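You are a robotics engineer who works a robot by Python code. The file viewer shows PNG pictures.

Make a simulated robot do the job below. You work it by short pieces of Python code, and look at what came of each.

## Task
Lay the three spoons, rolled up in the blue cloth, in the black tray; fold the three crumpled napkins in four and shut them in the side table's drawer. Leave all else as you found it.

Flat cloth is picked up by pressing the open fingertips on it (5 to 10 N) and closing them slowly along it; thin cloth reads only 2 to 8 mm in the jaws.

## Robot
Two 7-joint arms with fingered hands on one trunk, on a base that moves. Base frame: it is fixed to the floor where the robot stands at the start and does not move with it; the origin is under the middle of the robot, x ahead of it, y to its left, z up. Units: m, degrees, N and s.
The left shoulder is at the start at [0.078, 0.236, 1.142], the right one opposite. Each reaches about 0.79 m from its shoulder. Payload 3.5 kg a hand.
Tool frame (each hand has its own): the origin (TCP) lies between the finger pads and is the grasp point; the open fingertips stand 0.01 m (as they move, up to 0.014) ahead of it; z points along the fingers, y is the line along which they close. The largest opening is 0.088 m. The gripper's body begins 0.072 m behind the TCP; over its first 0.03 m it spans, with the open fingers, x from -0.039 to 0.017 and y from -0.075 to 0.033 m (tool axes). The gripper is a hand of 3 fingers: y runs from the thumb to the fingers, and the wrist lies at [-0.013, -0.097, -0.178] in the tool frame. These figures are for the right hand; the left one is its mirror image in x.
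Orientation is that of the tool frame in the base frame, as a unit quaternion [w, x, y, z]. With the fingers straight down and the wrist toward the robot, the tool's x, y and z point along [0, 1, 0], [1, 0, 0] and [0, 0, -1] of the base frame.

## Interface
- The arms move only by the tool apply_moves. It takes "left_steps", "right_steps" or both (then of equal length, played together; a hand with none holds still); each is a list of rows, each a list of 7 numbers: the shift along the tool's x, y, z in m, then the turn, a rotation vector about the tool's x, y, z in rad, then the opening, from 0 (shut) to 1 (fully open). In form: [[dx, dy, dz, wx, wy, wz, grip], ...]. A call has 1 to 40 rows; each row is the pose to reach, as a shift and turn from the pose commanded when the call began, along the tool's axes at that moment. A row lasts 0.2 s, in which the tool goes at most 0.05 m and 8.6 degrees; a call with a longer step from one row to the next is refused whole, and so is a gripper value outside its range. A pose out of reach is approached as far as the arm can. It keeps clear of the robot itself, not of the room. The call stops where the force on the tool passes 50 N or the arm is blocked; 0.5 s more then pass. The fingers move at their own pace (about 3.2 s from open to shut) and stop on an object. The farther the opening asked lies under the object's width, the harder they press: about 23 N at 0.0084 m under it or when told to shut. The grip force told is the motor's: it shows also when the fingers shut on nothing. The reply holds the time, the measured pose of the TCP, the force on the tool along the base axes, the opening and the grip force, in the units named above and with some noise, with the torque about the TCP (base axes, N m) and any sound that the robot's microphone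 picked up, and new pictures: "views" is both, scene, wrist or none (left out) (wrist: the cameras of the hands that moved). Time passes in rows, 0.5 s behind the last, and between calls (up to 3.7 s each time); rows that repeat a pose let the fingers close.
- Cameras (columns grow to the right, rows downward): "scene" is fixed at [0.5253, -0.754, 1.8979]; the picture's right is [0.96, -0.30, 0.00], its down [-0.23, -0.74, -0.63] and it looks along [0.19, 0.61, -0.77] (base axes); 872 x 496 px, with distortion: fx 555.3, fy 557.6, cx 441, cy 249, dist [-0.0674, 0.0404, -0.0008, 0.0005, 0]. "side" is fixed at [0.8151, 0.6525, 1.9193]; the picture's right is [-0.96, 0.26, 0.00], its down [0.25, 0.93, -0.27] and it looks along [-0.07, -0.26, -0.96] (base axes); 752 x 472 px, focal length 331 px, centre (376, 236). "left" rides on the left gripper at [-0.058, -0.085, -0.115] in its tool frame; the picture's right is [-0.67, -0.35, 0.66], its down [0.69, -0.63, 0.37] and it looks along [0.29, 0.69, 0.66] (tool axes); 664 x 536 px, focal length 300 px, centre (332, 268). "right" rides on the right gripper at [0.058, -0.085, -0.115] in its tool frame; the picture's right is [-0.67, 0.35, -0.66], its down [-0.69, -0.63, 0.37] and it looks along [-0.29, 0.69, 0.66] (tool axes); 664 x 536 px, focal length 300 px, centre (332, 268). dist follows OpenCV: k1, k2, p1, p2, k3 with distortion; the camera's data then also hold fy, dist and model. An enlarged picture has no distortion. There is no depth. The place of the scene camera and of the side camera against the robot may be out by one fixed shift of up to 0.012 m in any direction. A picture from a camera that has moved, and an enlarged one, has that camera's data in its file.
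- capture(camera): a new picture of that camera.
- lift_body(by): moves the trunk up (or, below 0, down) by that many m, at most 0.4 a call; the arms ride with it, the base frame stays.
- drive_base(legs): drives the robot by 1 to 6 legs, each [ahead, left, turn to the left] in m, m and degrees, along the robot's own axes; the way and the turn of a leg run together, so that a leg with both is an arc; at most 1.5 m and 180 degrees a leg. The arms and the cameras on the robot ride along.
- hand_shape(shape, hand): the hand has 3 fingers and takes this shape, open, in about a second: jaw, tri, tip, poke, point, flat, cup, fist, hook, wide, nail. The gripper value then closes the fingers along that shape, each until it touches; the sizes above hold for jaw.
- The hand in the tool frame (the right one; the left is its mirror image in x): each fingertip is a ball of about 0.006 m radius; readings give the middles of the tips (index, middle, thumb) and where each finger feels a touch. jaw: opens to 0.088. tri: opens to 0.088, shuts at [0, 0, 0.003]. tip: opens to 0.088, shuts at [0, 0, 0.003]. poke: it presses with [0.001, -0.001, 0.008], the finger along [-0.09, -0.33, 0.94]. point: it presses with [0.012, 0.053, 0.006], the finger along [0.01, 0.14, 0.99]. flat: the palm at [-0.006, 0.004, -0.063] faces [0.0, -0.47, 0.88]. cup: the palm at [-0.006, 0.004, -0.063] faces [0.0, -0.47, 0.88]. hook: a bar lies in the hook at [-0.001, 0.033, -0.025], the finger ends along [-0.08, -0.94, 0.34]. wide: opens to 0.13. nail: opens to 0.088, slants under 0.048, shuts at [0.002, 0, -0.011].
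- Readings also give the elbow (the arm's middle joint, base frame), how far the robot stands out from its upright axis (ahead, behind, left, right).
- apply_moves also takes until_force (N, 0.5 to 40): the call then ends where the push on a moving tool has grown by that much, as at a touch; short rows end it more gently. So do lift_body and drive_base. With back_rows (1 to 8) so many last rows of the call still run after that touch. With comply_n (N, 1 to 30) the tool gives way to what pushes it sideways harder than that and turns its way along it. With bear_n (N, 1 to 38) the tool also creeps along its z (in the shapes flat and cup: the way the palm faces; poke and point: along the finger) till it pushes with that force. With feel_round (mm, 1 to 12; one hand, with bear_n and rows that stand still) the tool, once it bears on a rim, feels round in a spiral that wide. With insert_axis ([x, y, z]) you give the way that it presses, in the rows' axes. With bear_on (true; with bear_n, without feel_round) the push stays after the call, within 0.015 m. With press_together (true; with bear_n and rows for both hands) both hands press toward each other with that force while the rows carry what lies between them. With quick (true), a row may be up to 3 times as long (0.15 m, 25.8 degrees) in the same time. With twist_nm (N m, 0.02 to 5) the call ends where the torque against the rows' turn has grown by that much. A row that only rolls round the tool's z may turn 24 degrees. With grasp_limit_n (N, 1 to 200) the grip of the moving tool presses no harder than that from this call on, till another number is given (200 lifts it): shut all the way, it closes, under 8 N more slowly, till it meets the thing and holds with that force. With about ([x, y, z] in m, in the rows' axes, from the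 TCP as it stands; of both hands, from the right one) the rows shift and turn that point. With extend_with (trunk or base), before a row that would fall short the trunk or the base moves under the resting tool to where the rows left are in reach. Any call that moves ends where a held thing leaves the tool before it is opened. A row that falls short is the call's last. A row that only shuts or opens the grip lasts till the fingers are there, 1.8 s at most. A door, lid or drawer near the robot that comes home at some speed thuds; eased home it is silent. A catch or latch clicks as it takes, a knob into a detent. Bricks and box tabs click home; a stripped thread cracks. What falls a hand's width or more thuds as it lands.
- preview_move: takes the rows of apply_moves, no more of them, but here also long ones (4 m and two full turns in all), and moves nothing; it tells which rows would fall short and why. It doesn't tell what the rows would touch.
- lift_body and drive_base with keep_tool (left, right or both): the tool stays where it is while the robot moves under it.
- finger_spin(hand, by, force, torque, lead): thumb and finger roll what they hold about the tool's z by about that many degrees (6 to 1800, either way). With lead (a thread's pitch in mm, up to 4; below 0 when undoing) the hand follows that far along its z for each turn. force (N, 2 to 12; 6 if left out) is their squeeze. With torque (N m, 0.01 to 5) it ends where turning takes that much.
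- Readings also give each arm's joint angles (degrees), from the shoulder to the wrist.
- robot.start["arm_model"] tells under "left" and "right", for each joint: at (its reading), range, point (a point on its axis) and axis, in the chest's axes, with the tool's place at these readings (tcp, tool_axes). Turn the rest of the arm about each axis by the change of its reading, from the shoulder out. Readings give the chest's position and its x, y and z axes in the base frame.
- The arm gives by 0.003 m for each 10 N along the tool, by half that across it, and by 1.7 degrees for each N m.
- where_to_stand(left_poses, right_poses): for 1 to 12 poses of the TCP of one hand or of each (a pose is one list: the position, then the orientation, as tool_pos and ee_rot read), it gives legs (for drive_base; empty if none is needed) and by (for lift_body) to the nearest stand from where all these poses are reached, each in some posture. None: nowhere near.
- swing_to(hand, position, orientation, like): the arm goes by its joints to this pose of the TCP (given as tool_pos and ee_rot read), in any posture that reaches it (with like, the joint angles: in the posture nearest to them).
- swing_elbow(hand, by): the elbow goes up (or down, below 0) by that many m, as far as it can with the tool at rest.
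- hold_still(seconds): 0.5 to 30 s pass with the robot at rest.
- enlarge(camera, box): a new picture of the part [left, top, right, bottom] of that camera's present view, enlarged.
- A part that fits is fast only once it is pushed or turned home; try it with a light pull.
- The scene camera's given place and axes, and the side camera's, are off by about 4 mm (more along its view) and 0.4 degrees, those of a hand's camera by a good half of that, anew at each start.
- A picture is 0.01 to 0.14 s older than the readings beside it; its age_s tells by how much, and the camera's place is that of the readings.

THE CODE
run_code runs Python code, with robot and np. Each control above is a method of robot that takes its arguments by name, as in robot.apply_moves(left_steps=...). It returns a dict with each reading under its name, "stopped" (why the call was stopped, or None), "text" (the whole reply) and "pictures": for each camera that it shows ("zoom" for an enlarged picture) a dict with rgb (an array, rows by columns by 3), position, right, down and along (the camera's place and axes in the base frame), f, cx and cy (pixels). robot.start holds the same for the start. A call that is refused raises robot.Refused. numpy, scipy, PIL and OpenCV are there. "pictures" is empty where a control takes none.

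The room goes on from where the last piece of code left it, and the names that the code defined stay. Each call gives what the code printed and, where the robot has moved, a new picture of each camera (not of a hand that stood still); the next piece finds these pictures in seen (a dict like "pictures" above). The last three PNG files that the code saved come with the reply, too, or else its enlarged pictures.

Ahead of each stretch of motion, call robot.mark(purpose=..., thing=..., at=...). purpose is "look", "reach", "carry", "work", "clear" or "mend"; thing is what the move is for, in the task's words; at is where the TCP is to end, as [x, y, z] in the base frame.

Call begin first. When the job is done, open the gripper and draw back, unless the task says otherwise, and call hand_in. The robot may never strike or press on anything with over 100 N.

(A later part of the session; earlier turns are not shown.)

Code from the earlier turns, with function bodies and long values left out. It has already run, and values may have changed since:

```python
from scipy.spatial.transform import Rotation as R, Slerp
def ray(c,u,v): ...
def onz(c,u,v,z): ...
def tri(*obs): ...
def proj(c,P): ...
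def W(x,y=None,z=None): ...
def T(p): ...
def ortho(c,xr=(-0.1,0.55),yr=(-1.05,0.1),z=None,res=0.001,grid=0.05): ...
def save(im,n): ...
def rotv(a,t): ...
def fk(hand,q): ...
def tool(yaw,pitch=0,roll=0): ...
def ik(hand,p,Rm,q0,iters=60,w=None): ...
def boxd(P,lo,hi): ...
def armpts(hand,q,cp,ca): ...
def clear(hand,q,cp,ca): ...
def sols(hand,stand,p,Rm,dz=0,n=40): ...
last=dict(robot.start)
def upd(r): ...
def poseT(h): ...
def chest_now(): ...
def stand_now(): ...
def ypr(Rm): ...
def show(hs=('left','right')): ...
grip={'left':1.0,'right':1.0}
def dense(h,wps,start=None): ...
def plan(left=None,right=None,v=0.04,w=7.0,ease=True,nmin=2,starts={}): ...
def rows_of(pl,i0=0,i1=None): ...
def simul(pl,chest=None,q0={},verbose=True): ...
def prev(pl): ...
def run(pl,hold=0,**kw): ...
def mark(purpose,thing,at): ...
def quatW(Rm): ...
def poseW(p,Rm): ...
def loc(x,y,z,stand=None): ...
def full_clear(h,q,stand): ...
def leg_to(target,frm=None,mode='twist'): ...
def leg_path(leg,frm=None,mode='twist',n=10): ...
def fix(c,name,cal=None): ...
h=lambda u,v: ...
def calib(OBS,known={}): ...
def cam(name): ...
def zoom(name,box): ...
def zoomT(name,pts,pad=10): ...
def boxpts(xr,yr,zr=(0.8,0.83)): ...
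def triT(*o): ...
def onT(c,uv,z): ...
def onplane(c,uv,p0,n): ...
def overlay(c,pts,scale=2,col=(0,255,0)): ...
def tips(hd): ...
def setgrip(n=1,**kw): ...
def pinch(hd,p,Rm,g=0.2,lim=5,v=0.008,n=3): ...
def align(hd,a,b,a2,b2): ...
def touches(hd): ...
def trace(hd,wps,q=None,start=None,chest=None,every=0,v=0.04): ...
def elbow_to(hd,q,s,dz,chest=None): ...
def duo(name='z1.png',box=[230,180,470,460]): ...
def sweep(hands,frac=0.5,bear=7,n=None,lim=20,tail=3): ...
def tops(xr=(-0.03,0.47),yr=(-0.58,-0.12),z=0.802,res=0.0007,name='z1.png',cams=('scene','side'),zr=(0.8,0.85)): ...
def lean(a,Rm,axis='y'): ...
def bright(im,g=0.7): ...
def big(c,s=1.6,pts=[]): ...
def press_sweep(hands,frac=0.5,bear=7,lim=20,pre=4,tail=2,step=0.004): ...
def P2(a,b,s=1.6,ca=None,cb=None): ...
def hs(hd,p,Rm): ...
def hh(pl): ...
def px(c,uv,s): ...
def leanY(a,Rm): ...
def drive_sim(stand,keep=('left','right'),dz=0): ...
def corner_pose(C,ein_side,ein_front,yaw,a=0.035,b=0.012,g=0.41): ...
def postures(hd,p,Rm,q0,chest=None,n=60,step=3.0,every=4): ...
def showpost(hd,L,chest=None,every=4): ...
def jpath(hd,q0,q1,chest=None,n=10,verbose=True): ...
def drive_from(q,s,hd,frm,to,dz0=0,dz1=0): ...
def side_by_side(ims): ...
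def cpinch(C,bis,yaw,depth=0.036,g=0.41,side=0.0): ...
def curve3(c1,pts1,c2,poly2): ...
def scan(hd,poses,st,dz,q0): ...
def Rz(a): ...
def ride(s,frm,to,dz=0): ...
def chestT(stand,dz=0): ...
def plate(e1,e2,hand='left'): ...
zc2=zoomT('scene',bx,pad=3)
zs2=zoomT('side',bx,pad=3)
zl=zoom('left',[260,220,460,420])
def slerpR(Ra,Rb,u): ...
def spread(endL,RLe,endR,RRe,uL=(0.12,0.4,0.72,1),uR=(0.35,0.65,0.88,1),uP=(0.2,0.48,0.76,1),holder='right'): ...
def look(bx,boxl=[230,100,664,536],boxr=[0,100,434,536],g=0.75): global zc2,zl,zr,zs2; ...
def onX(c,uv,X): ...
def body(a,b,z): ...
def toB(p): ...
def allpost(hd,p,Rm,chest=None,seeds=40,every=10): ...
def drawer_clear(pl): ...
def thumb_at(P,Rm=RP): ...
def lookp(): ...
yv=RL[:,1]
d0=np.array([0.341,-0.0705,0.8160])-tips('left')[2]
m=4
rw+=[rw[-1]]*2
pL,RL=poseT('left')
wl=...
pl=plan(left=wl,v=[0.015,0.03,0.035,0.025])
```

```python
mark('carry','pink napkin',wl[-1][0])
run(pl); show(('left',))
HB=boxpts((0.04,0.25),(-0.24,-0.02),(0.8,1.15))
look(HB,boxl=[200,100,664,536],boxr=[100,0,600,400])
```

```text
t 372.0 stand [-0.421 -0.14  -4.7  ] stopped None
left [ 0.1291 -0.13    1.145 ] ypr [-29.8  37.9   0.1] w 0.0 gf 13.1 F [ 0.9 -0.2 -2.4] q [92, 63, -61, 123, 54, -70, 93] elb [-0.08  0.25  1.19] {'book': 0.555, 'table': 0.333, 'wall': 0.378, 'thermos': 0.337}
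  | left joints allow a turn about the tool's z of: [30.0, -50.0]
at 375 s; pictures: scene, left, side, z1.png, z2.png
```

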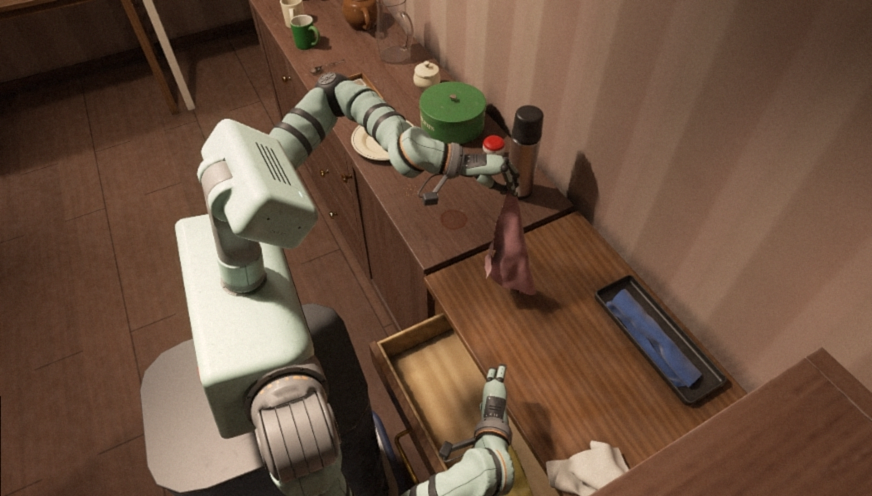

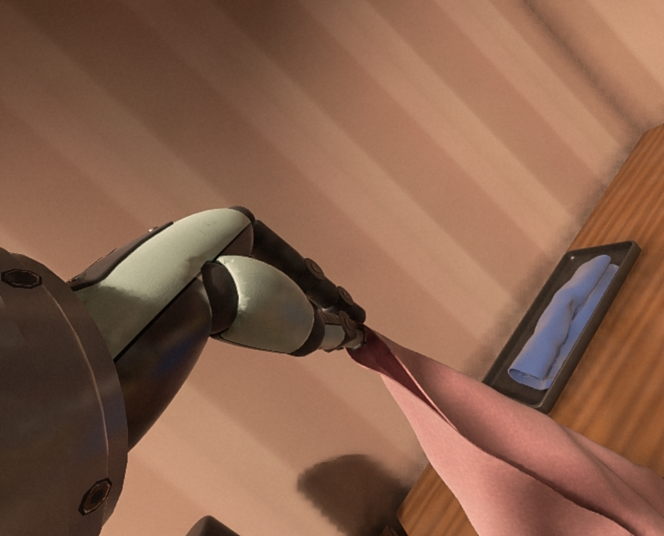

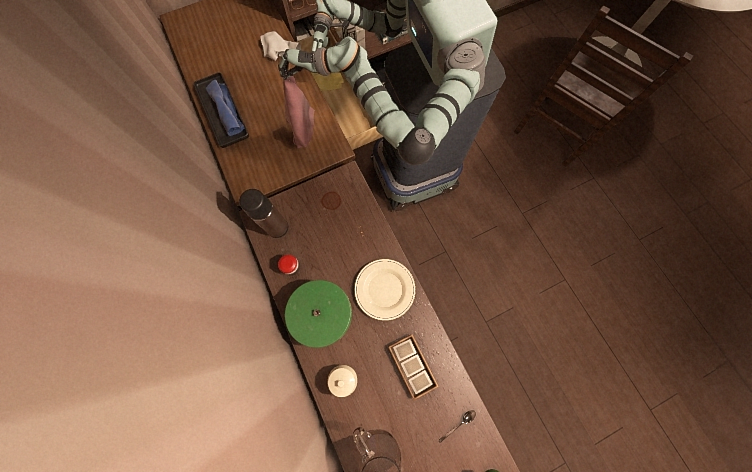

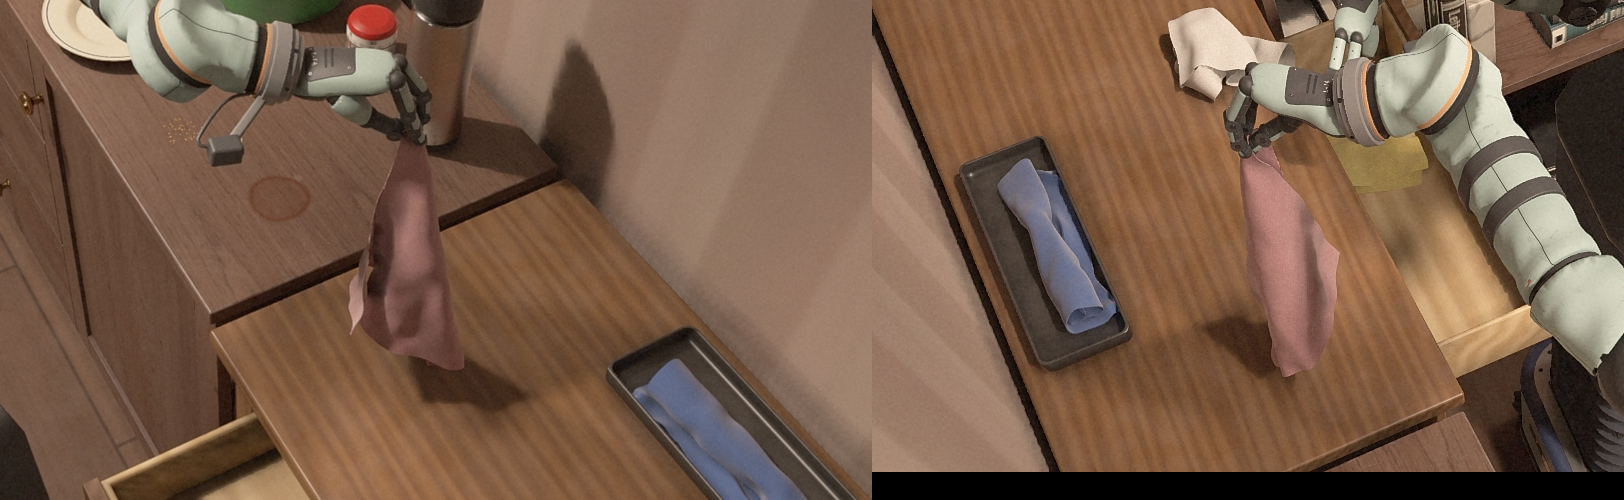

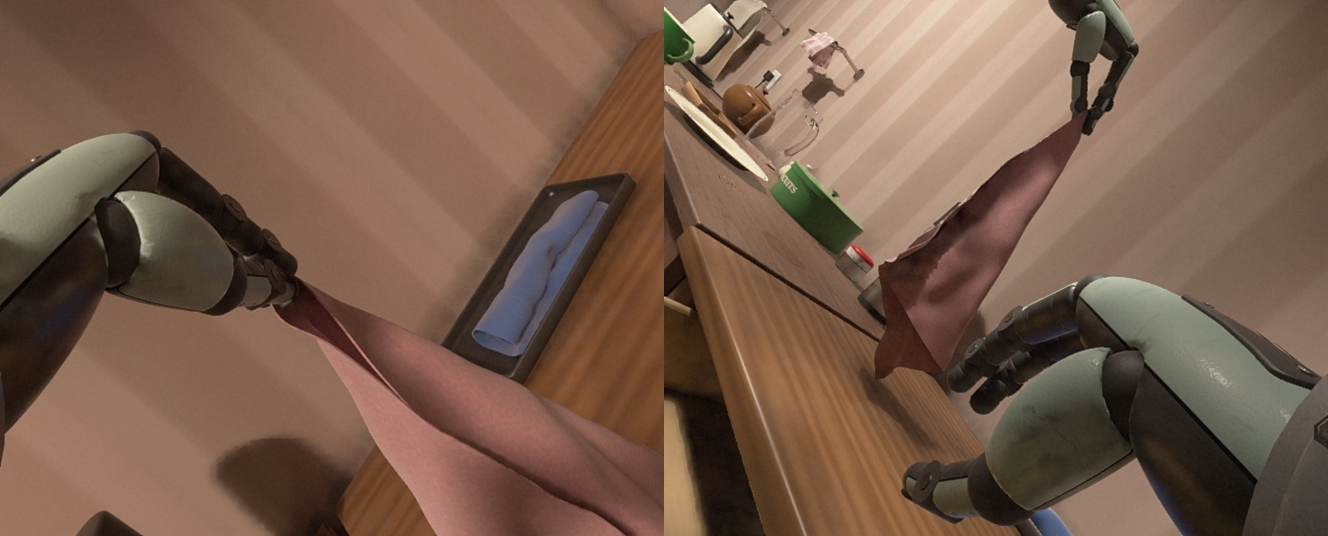

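```python
HB=boxpts((0.05,0.19),(-0.19,-0.08),(0.83,1.02))
a=zoomT('scene',HB,pad=0); c=zoomT('side',HB,pad=0); b=zoomT('right',HB,pad=0)
save(side_by_side([bright(a['rgb'],0.6),bright(c['rgb'],0.7)]),'z1.png'); save(bright(b['rgb'],0.55),'z2.png')
```

```text
at 376 s; pictures: z1.png, z2.png
```

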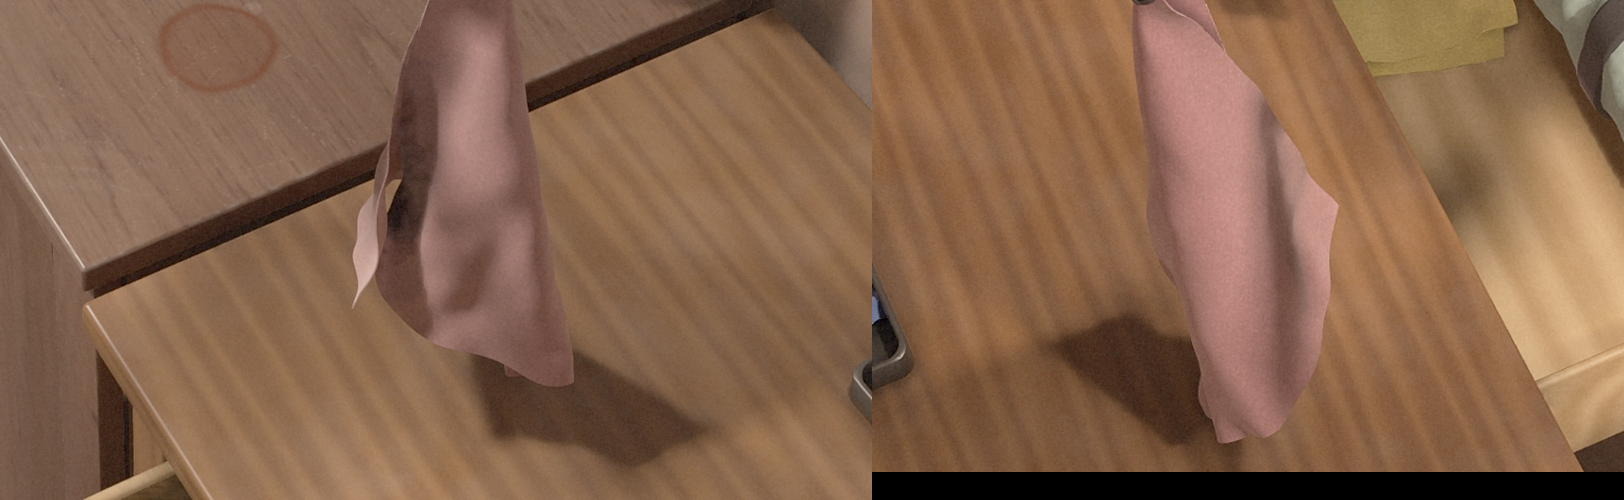

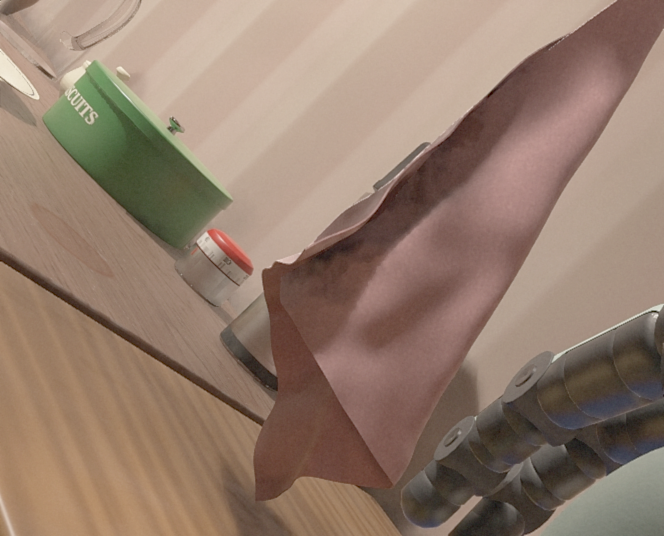

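```python
D1,e=triT((a,352,308),(c,1338-872,205)); print(D1.round(4),e)
HB=boxpts((D1[0]-0.02,D1[0]+0.06),(D1[1]-0.03,D1[1]+0.03),(D1[2]-0.03,D1[2]+0.07))
a=zoomT('scene',HB,pad=0); c=zoomT('side',HB,pad=0); b=zoomT('right',HB,pad=0); lc=cam('left')
save(side_by_side([bright(overlay(a,[D1],1),0.6),bright(overlay(c,[D1],1),0.7)]),'z1.png'); save(bright(overlay(b,[D1],1),0.5),'z2.png')
```

```text
[ 0.0724 -0.1453  0.9252] [0.0001, 0.0001]
at 376 s; pictures: z1.png, z2.png
```

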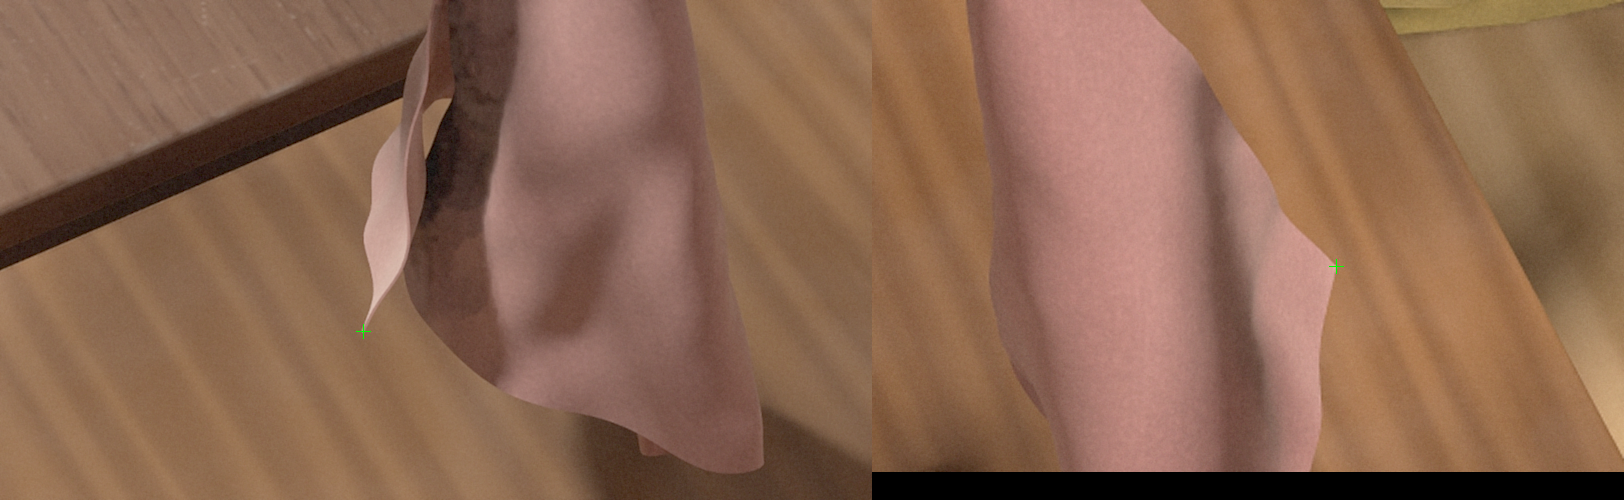

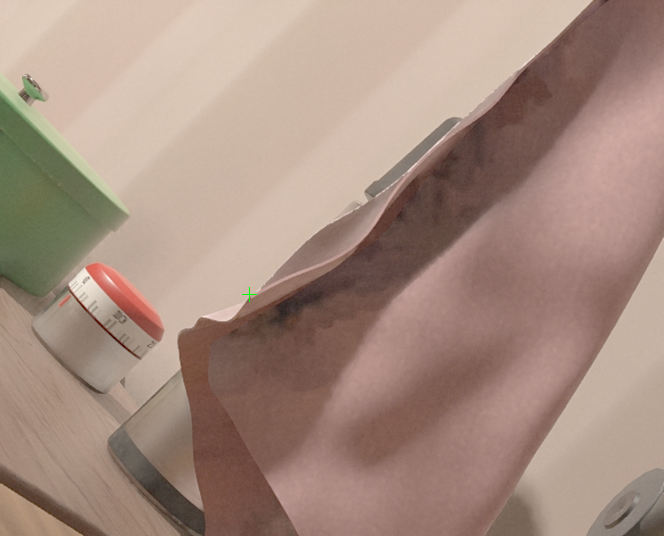

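```python
top=curve3(c,[(445,245),(425,225),(410,210),(385,150),(320,55)],a,[(363,331),(385,295),(403,262),(409,230),(407,180),(415,120),(430,50),(435,0)])
low=curve3(c,[(457,295),(450,330),(448,370),(449,410),(440,465)],a,[(363,331),(373,295),(369,265),(364,235),(372,205),(375,170),(400,128),(412,80),(432,20)])
print(top.round(4)); print(low.round(4))
print('B corner',triT((a,405,265),(b,212,345)))
print(triT((a,760,465),(b,300,535)))
```

```text
[[ 0.0761 -0.1465  0.9361]
 [ 0.0802 -0.1469  0.9472]
 [ 0.0834 -0.1457  0.9574]
 [ 0.0867 -0.139   0.9936]
 [ 0.0944 -0.1359  1.0403]]
[[ 0.0779 -0.1393  0.9222]
 [ 0.0842 -0.1321  0.9179]
 [ 0.0908 -0.116   0.9227]
 [ 0.0948 -0.1115  0.9111]
 [ 0.1042 -0.0991  0.9053]]
B corner (array([ 0.1009, -0.1188,  0.9063]), [0.0021, 0.0021])
(array([ 0.1433, -0.191 ,  0.8868]), [0.0272, 0.0272])
at 376 s; pictures: none, as the robot has not moved
```

```python
e1=top[2]-D1; e1/=np.linalg.norm(e1); e2=low[1]-D1; e2/=np.linalg.norm(e2); print(e1,e2,e1@e2)
RG=plate(e1,e2,'right'); print(RG.round(2))
G=D1+0.015*RG[:,0]+0.014*RG[:,2]; print(G)
pR,RR=poseT('right')
wr=[(np.array([-0.005,-0.27,0.94]),slerpR(RR,RG,0.6),0.35),(G-0.055*RG[:,2],RG,0.3)]
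pl=plan(right=wr); simul(pl); hh(pl); q,s_=trace('right',wr+[(G,RG,0.3)],every=2)
for y in (30,45):
  for pt in (20,35):
    print(y,pt); trace('right',[(np.array([0.07,-0.24,1.0]),slerpR(RG,tool(y,pt),0.5),0),(np.array([0.06,-0.29,1.08]),tool(y,pt),0)],q=q,start=s_)
```

```text
[ 0.3221 -0.0122  0.9466] [ 0.6139  0.6921 -0.3796] -0.1700473793678493
[[ 0.43  0.66  0.61]
 [ 0.11 -0.71  0.69]
 [ 0.9  -0.23 -0.38]]
[ 0.0875 -0.134   0.9333]
right rows 17 bad [] {'book': 0.128, 'table': 0.122, 'wall': 0.438, 'thermos': 0.445} q end [ 11. -21. -24. 126.  -0. -83. 109.] elb [-0.35 -0.26  0.85] max dq 13.0
hand-hand 0.094 lowest body {'right': 0.882}
    0 [  4.  13.  17. 126. 104. -88. -23.] [-0.39 -0.46  0.84] 0.128
    2 [  3.  10.  17. 128.  99. -85. -16.] [-0.39 -0.44  0.83] 0.14
    4 [  2.   5.  15. 132.  90. -82.  -3.] [-0.4  -0.41  0.83] 0.163
    6 [  1.  -2.  13. 135.  79. -80.   9.] [-0.4  -0.38  0.83] 0.192
    8 [  1. -11.   9. 138.  67. -80.  21.] [-0.4  -0.33  0.83] 0.225
    10 [ -0. -21.   4. 140.  53. -81.  31.] [-0.4  -0.27  0.85] 0.255
    12 [ -2. -21.  -6. 139.  35. -75.  49.] [-0.4  -0.27  0.85] 0.255
    14 [  1. -21. -15. 136.  17. -75.  72.] [-0.39 -0.26  0.85] 0.255
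    16 [  7. -21. -22. 130.   4. -80.  98.] [-0.36 -0.26  0.85] 0.255
    18 [ 15. -21. -24. 118.  -4. -78. 113.] [-0.33 -0.26  0.86] 0.254
right book 0.128 elbow-table 0.193 bad 0 q [ 17. -21. -24. 114.  -6. -76. 115.] elb [-0.32 -0.26  0.86]
30 20
right book 0.153 elbow-table 0.157 bad 0 q [  53.   25.   -2.  126.   88. -126.   58.] elb [-0.15 -0.48  0.96]
30 35
right book 0.088 elbow-table 0.187 bad 0 q [ 43.  38.  -8. 133.  69. -89.  48.] elb [-0.2  -0.55  0.95]
45 20
right book 0.095 elbow-table 0.178 bad 0 q [  53.   38.   -6.  120.   98. -104.   40.] elb [-0.16 -0.54  0.99]
45 35
right book 0.034 elbow-table 0.182 bad 0 q [ 44.  52. -12. 125.  85. -65.  27.] elb [-0.22 -0.6   1.  ]
at 376 s; pictures: none, as the robot has not moved
```

```python
L=postures('right',G,RG,q,n=100); showpost('right',L,every=8)
for dz in (0.03,0.06):
    q0=elbow_to('right',np.array(last['right_joint angles'],float),poseT('right'),dz)
    q_,s_=trace('right',wr+[(G,RG,0.3)],q=q0,every=4)
    trace('right',[(np.array([0.07,-0.24,1.0]),slerpR(RG,tool(25,25),0.5),0),(np.array([0.06,-0.27,1.08]),tool(25,25),0)],q=q_,start=s_)
```

```text
0 [ 17. -21. -24. 114.  -6. -76. 115.] [-0.32 -0.26  0.86] 0.254 0.124
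8 [ 23.  -9. -30. 114.  -0. -83. 131.] [-0.29 -0.32  0.85] 0.255 0.124
16 [ 31.   2. -37. 115.   6. -90. 147.] [-0.25 -0.37  0.86] 0.255 0.124
24 [ 39.  12. -44. 115.  14. -96. 163.] [-0.21 -0.41  0.88] 0.22 0.124
  elbow [-0.41 -0.53  0.87] [  1.  28.   9. 126. 103. -68. -28.]
    0 [  1.  28.   9. 126. 103. -68. -28.] [-0.41 -0.53  0.87] 0.109
    4 [ -1.  22.   6. 132.  87. -62.  -3.] [-0.42 -0.49  0.85] 0.142
    8 [ -1.   5.   1. 138.  61. -66.  30.] [-0.41 -0.41  0.83] 0.225
    12 [ -1. -19.  -7. 139.  34. -75.  51.] [-0.4  -0.28  0.85] 0.255
    16 [  7. -21. -22. 130.   4. -80.  98.] [-0.36 -0.26  0.85] 0.255
right book 0.109 elbow-table 0.193 bad 0 q [ 17. -21. -24. 114.  -6. -76. 115.] elb [-0.32 -0.26  0.86]
right book 0.175 elbow-table 0.154 bad 0 q [  51.   20.   -6.  130.   75. -124.   60.] elb [-0.15 -0.46  0.94]
  elbow [-0.41 -0.57  0.9 ] [ -0.  39.   3. 125. 104. -54. -31.]
    0 [ -0.  39.   3. 125. 104. -54. -31.] [-0.41 -0.57  0.9 ] 0.064
    4 [ -2.  34.   0. 132.  84. -47.  -1.] [-0.42 -0.55  0.88] 0.089
    8 [ -1.  14.  -3. 138.  56. -59.  37.] [-0.42 -0.45  0.84] 0.183
    12 [ -0. -12. -10. 139.  32. -73.  60.] [-0.4  -0.31  0.84] 0.255
    16 [  7. -21. -22. 130.   4. -80.  98.] [-0.36 -0.26  0.85] 0.255
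right book 0.064 elbow-table 0.193 bad 0 q [ 17. -21. -24. 114.  -6. -76. 115.] elb [-0.32 -0.26  0.86]
right book 0.175 elbow-table 0.154 bad 0 q [  51.   20.   -6.  130.   75. -124.   60.] elb [-0.15 -0.46  0.94]
at 376 s; pictures: none, as the robot has not moved
```

```python
pL,RL=poseT('left')
for rot,tilt,newp in ((35,0,[0.13,-0.11,1.145]),(35,18,[0.13,-0.11,1.145]),(25,22,[0.13,-0.12,1.145]),(0,25,pL)):
    print('--- rot',rot,'tilt',tilt)
    Rr=Rz(rot); newp=np.array(newp)
    G2=newp+Rr@(G-pL); RG2=Rr@RG@R.from_euler('y',-tilt,degrees=True).as_matrix(); print(G2.round(3),RG2[:,2].round(2))
    if rot: trace('left',[(newp,Rr@RL,0)])
    q_,s_=trace('right',[(np.array([0.01,-0.29,0.945]),slerpR(RR,RG2,0.6),0.35),(G2-0.055*RG2[:,2],RG2,0.3),(G2,RG2,0.3)],every=5)
    trace('right',[(np.array([0.07,-0.24,1.0]),slerpR(RG2,tool(25,25),0.5),0),(np.array([0.06,-0.27,1.08]),tool(25,25),0)],q=q_,start=s_)
```

```text
--- rot 35 tilt 0
[ 0.098 -0.137  0.933] [ 0.11  0.92 -0.38]
left book 0.486 elbow-table 0.341 bad 0 q [ 101.   48.  -67.  119.   75. -131.  139.] elb [-0.04  0.17  1.21]
    0 [  4.  13.  17. 126. 104. -88. -23.] [-0.39 -0.46  0.84] 0.128
    5 [  9.  15.  12. 129.  92. -85.  16.] [-0.36 -0.46  0.84] 0.158
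    10 [ 19.   9.   4. 126.  75. -90.  61.] [-0.31 -0.43  0.84] 0.205
    15 [ 30.  -7.  -5. 109.  53. -87.  86.] [-0.25 -0.34  0.86] 0.255
right book 0.128 elbow-table 0.138 bad 0 q [ 30.  -8.  -7. 108.  50. -84.  85.] elb [-0.26 -0.33  0.86]
right book 0.157 elbow-table 0.138 bad 0 q [  52.   24.   -8.  130.   75. -120.   62.] elb [-0.15 -0.48  0.95]
--- rot 35 tilt 18
[ 0.098 -0.137  0.933] [ 0.01  0.77 -0.64]
left book 0.486 elbow-table 0.341 bad 0 q [ 101.   48.  -67.  119.   75. -131.  139.] elb [-0.04  0.17  1.21]
    0 [  4.  13.  17. 126. 104. -88. -23.] [-0.39 -0.46  0.84] 0.128
    5 [ 10.  15.  10. 132.  85. -89.  22.] [-0.36 -0.46  0.84] 0.17
    10 [  29.   12.   -3.  125.   70. -105.   77.] [-0.25 -0.44  0.86] 0.2
    15 [  40.   -1.  -13.  106.   53. -102.   97.] [-0.21 -0.36  0.88] 0.255
right book 0.128 elbow-table 0.145 bad 0 q [  40.   -1.  -13.  106.   53. -102.   97.] elb [-0.21 -0.36  0.88]
right book 0.154 elbow-table 0.145 bad 0 q [  52.   25.   -8.  130.   75. -119.   62.] elb [-0.15 -0.48  0.95]
--- rot 25 tilt 22
[ 0.094 -0.141  0.933] [ 0.11  0.72 -0.69]
left book 0.499 elbow-table 0.341 bad 0 q [  99.   51.  -65.  122.   65. -114.  124.] elb [-0.05  0.19  1.2 ]
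    0 [  4.  13.  17. 126. 104. -88. -23.] [-0.39 -0.46  0.84] 0.128
    5 [  8.  12.  11. 134.  82. -88.  19.] [-0.37 -0.45  0.84] 0.176
    10 [  24.    5.   -1.  132.   63. -110.   74.] [-0.28 -0.41  0.85] 0.23
    15 [  39.   -8.  -11.  111.   45. -115.  104.] [-0.21 -0.32  0.88] 0.255
right book 0.128 elbow-table 0.157 bad 0 q [  38.   -8.  -13.  109.   42. -110.  103.] elb [-0.22 -0.32  0.88]
right book 0.183 elbow-table 0.152 bad 0 q [  51.   19.   -5.  130.   75. -125.   59.] elb [-0.15 -0.45  0.94]
--- rot 0 tilt 25
[ 0.088 -0.134  0.933] [ 0.37  0.58 -0.72]
    0 [  4.  13.  17. 126. 104. -88. -23.] [-0.39 -0.46  0.84] 0.128
    5 [  5.   5.  13. 136.  77. -85.  12.] [-0.38 -0.41  0.83] 0.179
    10 [  13.  -14.    2.  140.   42. -103.   53.] [-0.33 -0.31  0.84] 0.254
    15 [  32.  -21.  -15.  124.   19. -125.  110.] [-0.26 -0.26  0.88] 0.255
right book 0.128 elbow-table 0.176 bad 0 q [  36.  -16.  -21.  108.   18. -118.  126.] elb [-0.24 -0.28  0.88]
right book 0.179 elbow-table 0.152 bad 0 q [  51.   20.   -5.  130.   75. -124.   60.] elb [-0.15 -0.46  0.94]
at 376 s; pictures: none, as the robot has not moved
```

```python
rot,tilt=33,12; newp=np.array([0.13,-0.12,1.145]); Rr=Rz(rot)
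G2=newp+Rr@(G-pL); RG2=Rr@RG@R.from_euler('y',-tilt,degrees=True).as_matrix()
wr=[(np.array([0.02,-0.31,0.945]),slerpR(RR,RG2,0.5),0.35),(G2-0.085*RG2[:,2],RG2,0.3)]
wl=[((pL+newp)/2,Rz(rot*0.55)@RL,0),(newp,Rr@RL,0)]
pl=plan(left=wl,right=wr); simul(pl); hh(pl)
mark('reach','pink napkin',wr[-1][0])
run(pl); show()
D1p=newp+Rr@(D1-pL)
def lookD(D,d=0.04):
    global a,b,c
    HB=boxpts((D[0]-d,D[0]+d),(D[1]-d,D[1]+d),(D[2]-d,D[2]+1.6*d))
    a=zoomT('scene',HB,pad=0); c=zoomT('side',HB,pad=0); b=zoom('right',[170,120,470,400])
    save(side_by_side([bright(overlay(a,[D],1),0.6),bright(overlay(c,[D],1),0.7)]),'z1.png'); save(bright(overlay(b,[D]+tips('right'),1),0.55),'z2.png')
lookD(D1p)
```

```text
left rows 14 bad [] {'book': 0.48, 'table': 0.331, 'wall': 0.375, 'thermos': 0.334} q end [ 101.   47.  -67.  118.   73. -128.  136.] elb [-0.04  0.17  1.21] max dq 5.0
right rows 14 bad [] {'book': 0.128, 'table': 0.122, 'wall': 0.378, 'thermos': 0.446} q end [  39.    6.   -3.  115.   67. -110.  101.] elb [-0.21 -0.4   0.88] max dq 11.0
hand-hand 0.064 lowest body {'left': 1.129, 'right': 0.882}
t 379.1 stand [-0.421 -0.14  -4.7  ] stopped None
left [ 0.1309 -0.1197  1.1448] ypr [ 2.9 37.9  0.2] w 0.0 gf 13.3 F [-2.  -0.2 -2.6] q [101, 48, -67, 119, 74, -129, 136] elb [-0.04  0.17  1.21] {'book': 0.483, 'table': 0.342, 'wall': 0.386, 'thermos': 0.343}
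right [ 0.0916 -0.216   0.9805] ypr [-13.9 -13.7  54.8] w 0.0281 gf 0.1 F [-2.4 -0.1  0.3] q [40, 14, -9, 116, 70, -105, 107] elb [-0.2  -0.44  0.89] {'book': 0.198, 'table': 0.155, 'wall': 0.381, 'thermos': 0.446}
  | left joints allow a turn about the tool's z of: [330.0, -20.0]
  | right joints allow a turn about the tool's z of: [40.0, -170.0]
at 380 s; pictures: scene, right, left, side, z1.png, z2.png
```

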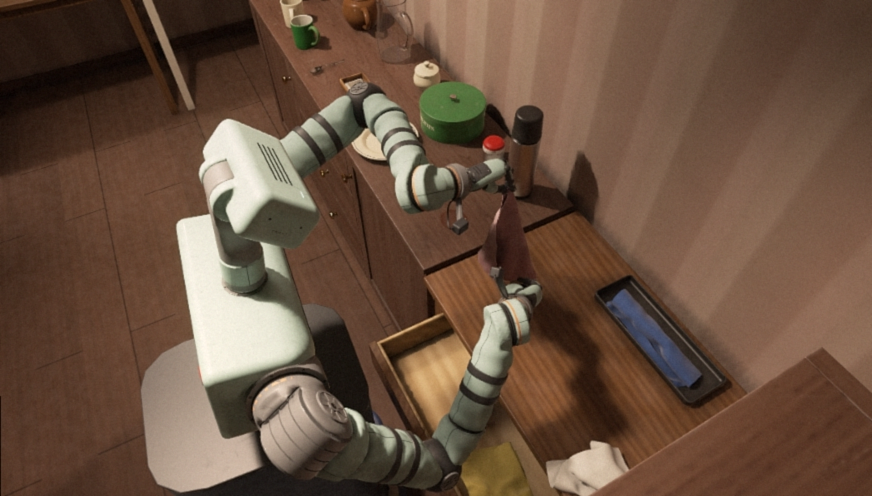

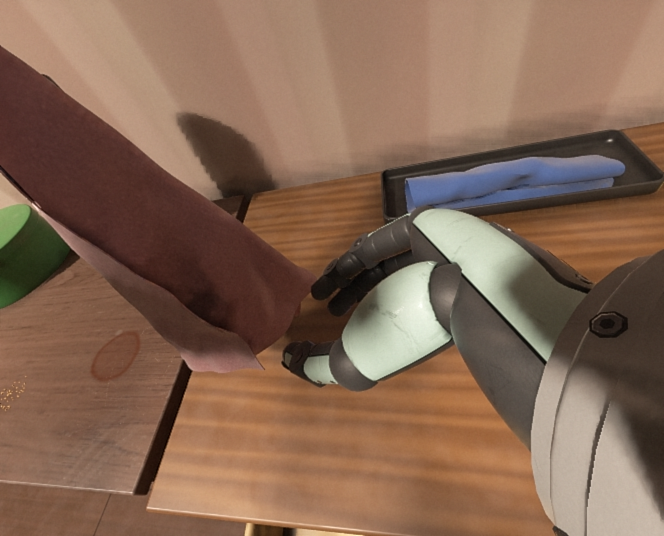

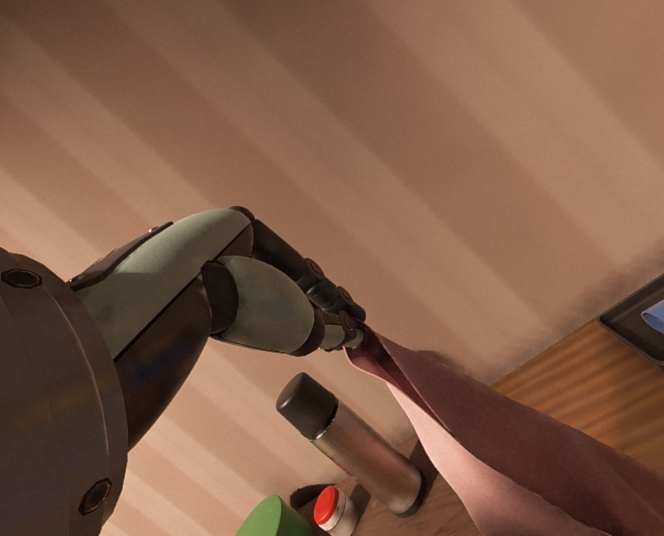

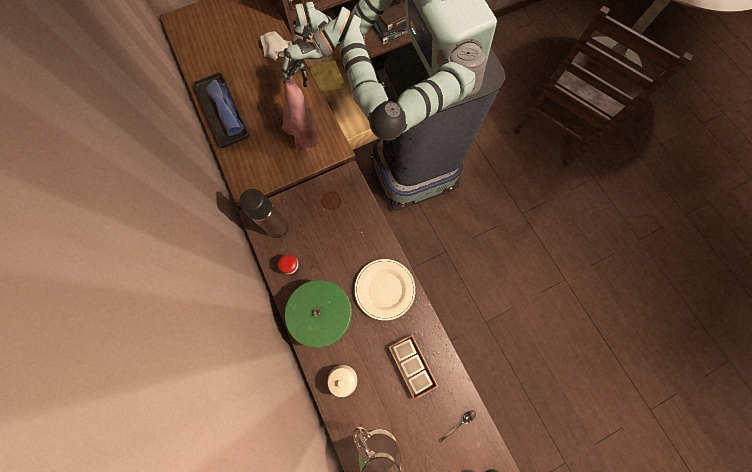

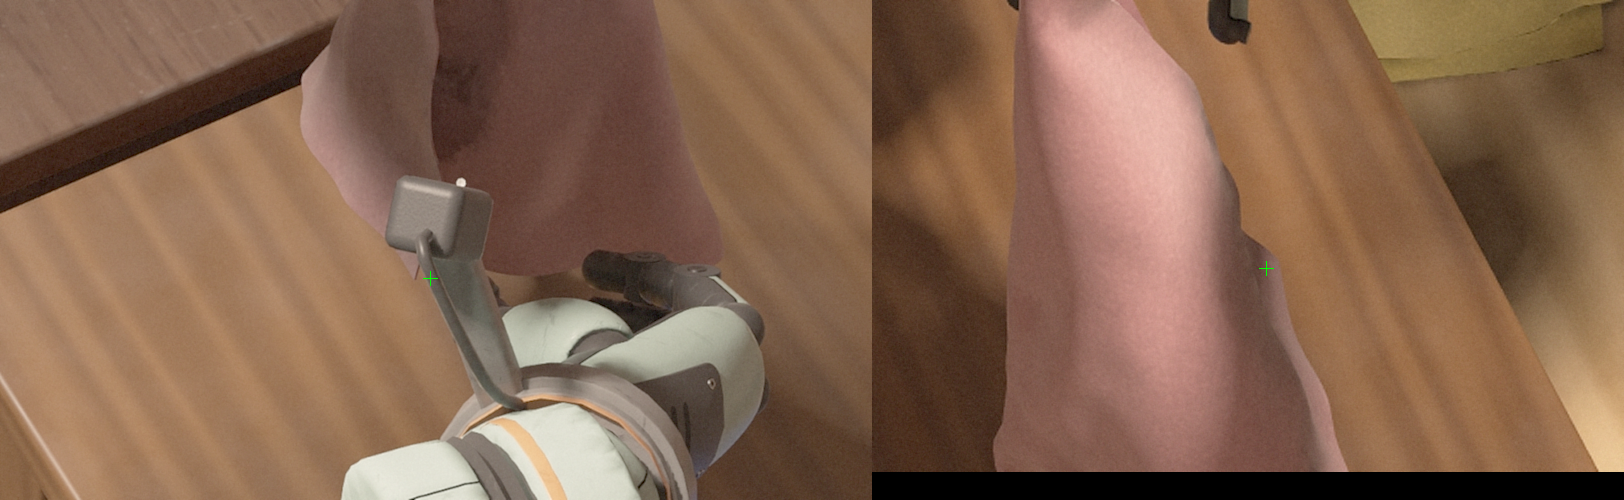

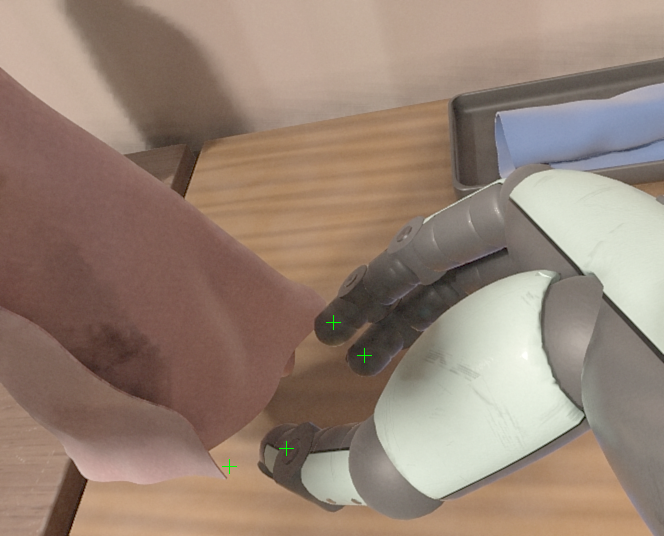

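```python
lookD(D1p); b=zoom('right',[150,260,370,420]); save(bright(overlay(b,[D1p]+tips('right'),2),0.55),'z2.png')
```

```text
at 380 s; pictures: z1.png, z2.png
```

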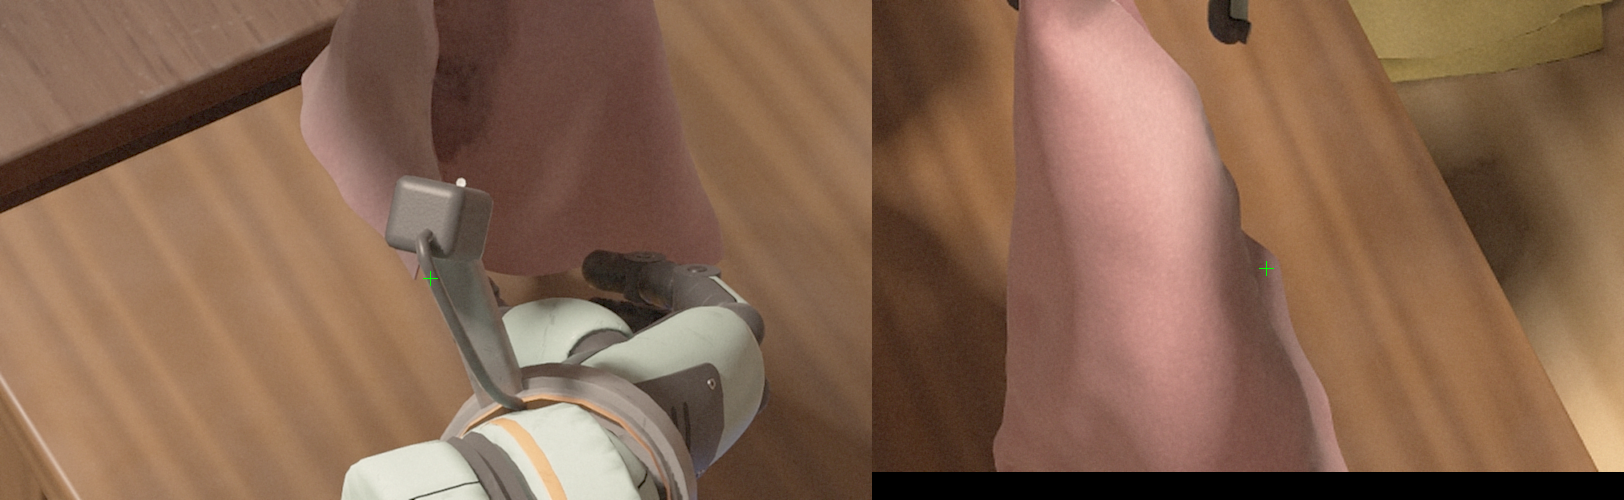

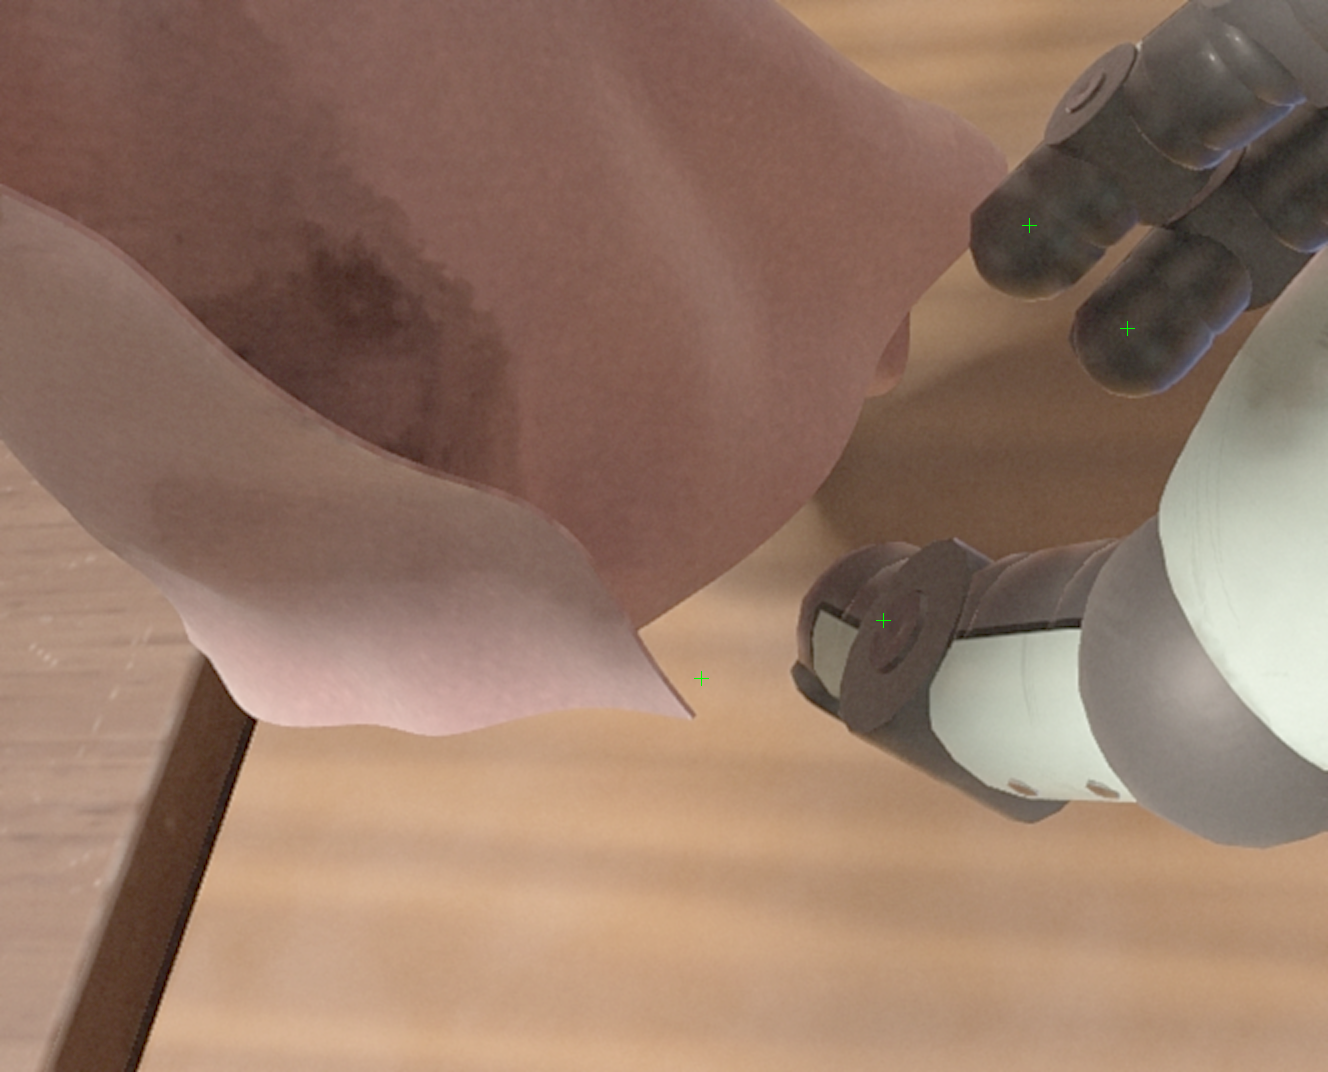

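```python
D2,e=triT((b,*px(b,(694,717),2)),(a,416,280),(c,1268-872,252)) if False else triT((b,346.8,358.3),(a,416,280),(c,1268-872,252)); print(D2.round(4),e,(D2-D1p).round(4))
G3=G2+(D2-D1p)-0.001*RG2[:,0]
pR,RR=poseT('right')
pl=plan(right=[(G3-0.035*RG2[:,2],RG2,0.3),(G3,RG2,0.3)],v=[0.025,0.012]); simul(pl); hh(pl)
mark('reach','pink napkin',G3)
run(pl); show(('right',))
lookD(D2); b=zoom('right',[200,230,420,420]); save(bright(overlay(b,[D2]+tips('right'),1),0.55),'z2.png')
```

```text
[ 0.0862 -0.1654  0.9286] [0.001, 0.0013, 0.0021] [-0.0046 -0.0017  0.0034]
right rows 7 bad [] {'book': 0.197, 'table': 0.141, 'wall': 0.377, 'thermos': 0.392} q end [ 37.   6. -17. 110.  54. -94. 102.] elb [-0.22 -0.39  0.88] max dq 4.0
hand-hand 0.061 lowest body {'right': 0.926}
t 381.4 stand [-0.421 -0.14  -4.7  ] stopped None
right [ 0.0927 -0.1482  0.9362] ypr [-14.2 -13.6  55.3] w 0.0281 gf 0.1 F [-2.1  0.9 -0.1] q [39, 12, -22, 111, 55, -90, 108] elb [-0.2  -0.43  0.89] {'book': 0.211, 'table': 0.144, 'wall': 0.38, 'thermos': 0.393}
  | right joints allow a turn about the tool's z of: [50.0, -50.0]
at 382 s; pictures: scene, right, side, z1.png, z2.png
```

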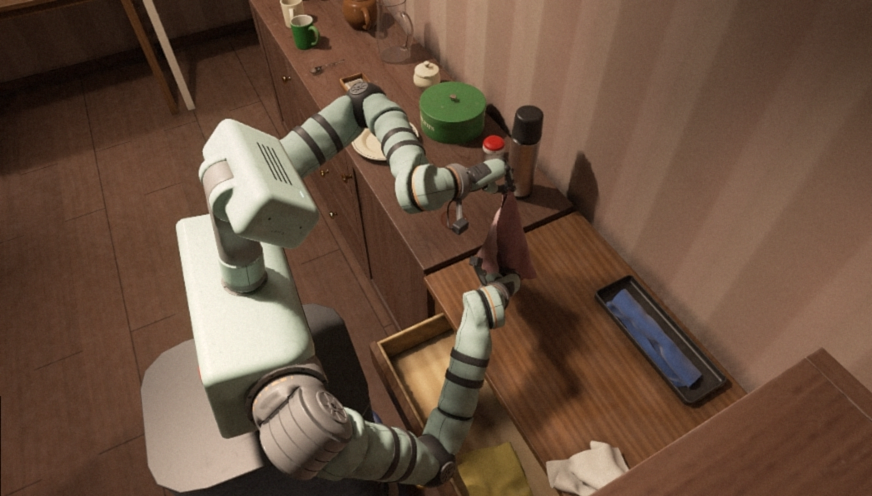

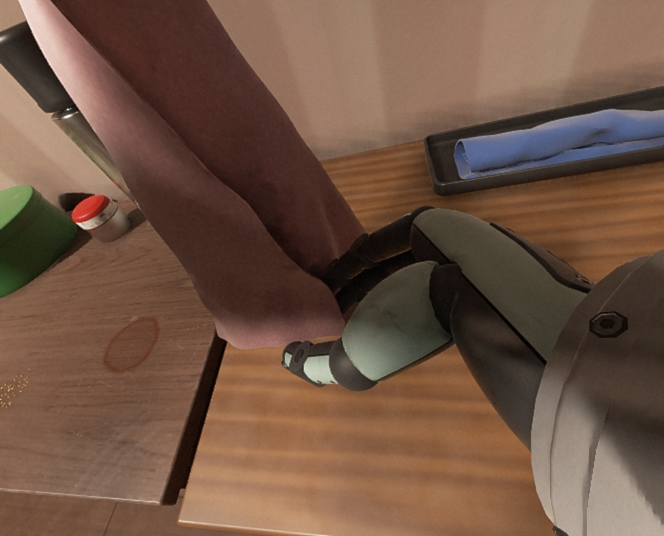

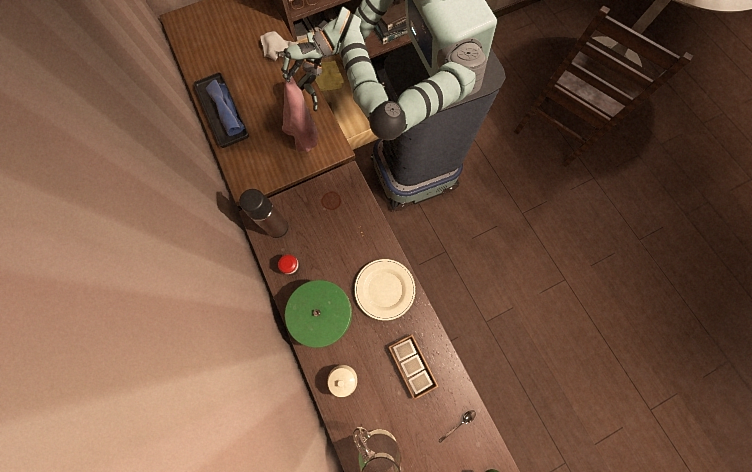

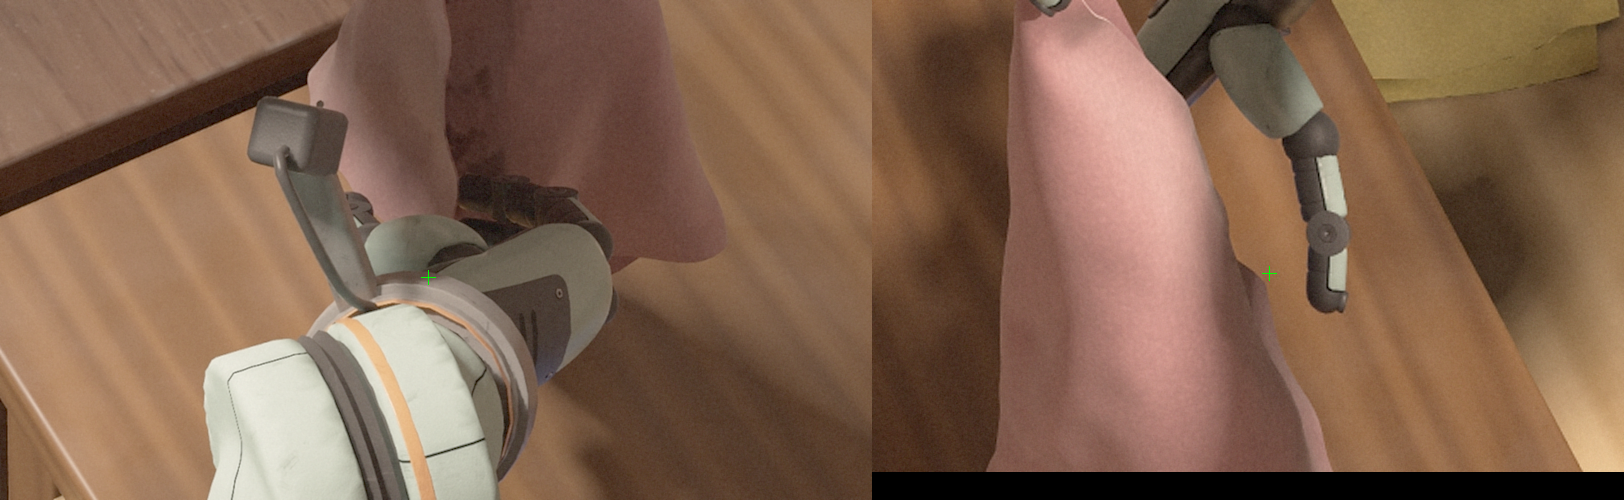

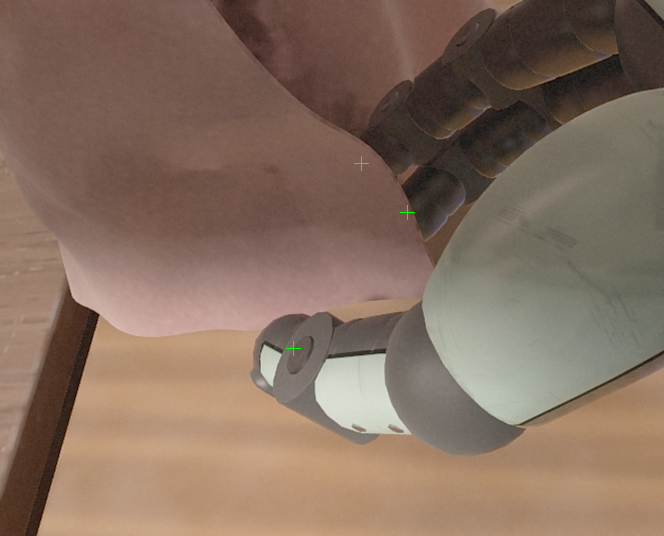

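```python
setgrip(2,right=0,grasp_limit_n=13); show(('right',))
lookD(D2); b=zoom('right',[200,230,420,420]); save(bright(overlay(b,tips('right'),1),0.55),'z2.png')
print(np.linalg.norm(poseT('left')[0]-poseT('right')[0]))
```

```text
t 383.5 stand [-0.421 -0.14  -4.7  ] stopped None
right [ 0.0927 -0.1484  0.9362] ypr [-14.2 -13.6  55.3] w 0.0 gf 13.2 F [-2.1  0.8 -0.1] q [39, 12, -22, 111, 55, -90, 108] elb [-0.2  -0.43  0.89] {'book': 0.211, 'table': 0.144, 'wall': 0.38, 'thermos': 0.393}
  | right joints allow a turn about the tool's z of: [50.0, -50.0]
0.21461176575388397
at 384 s; pictures: scene, right, side, z1.png, z2.png
```

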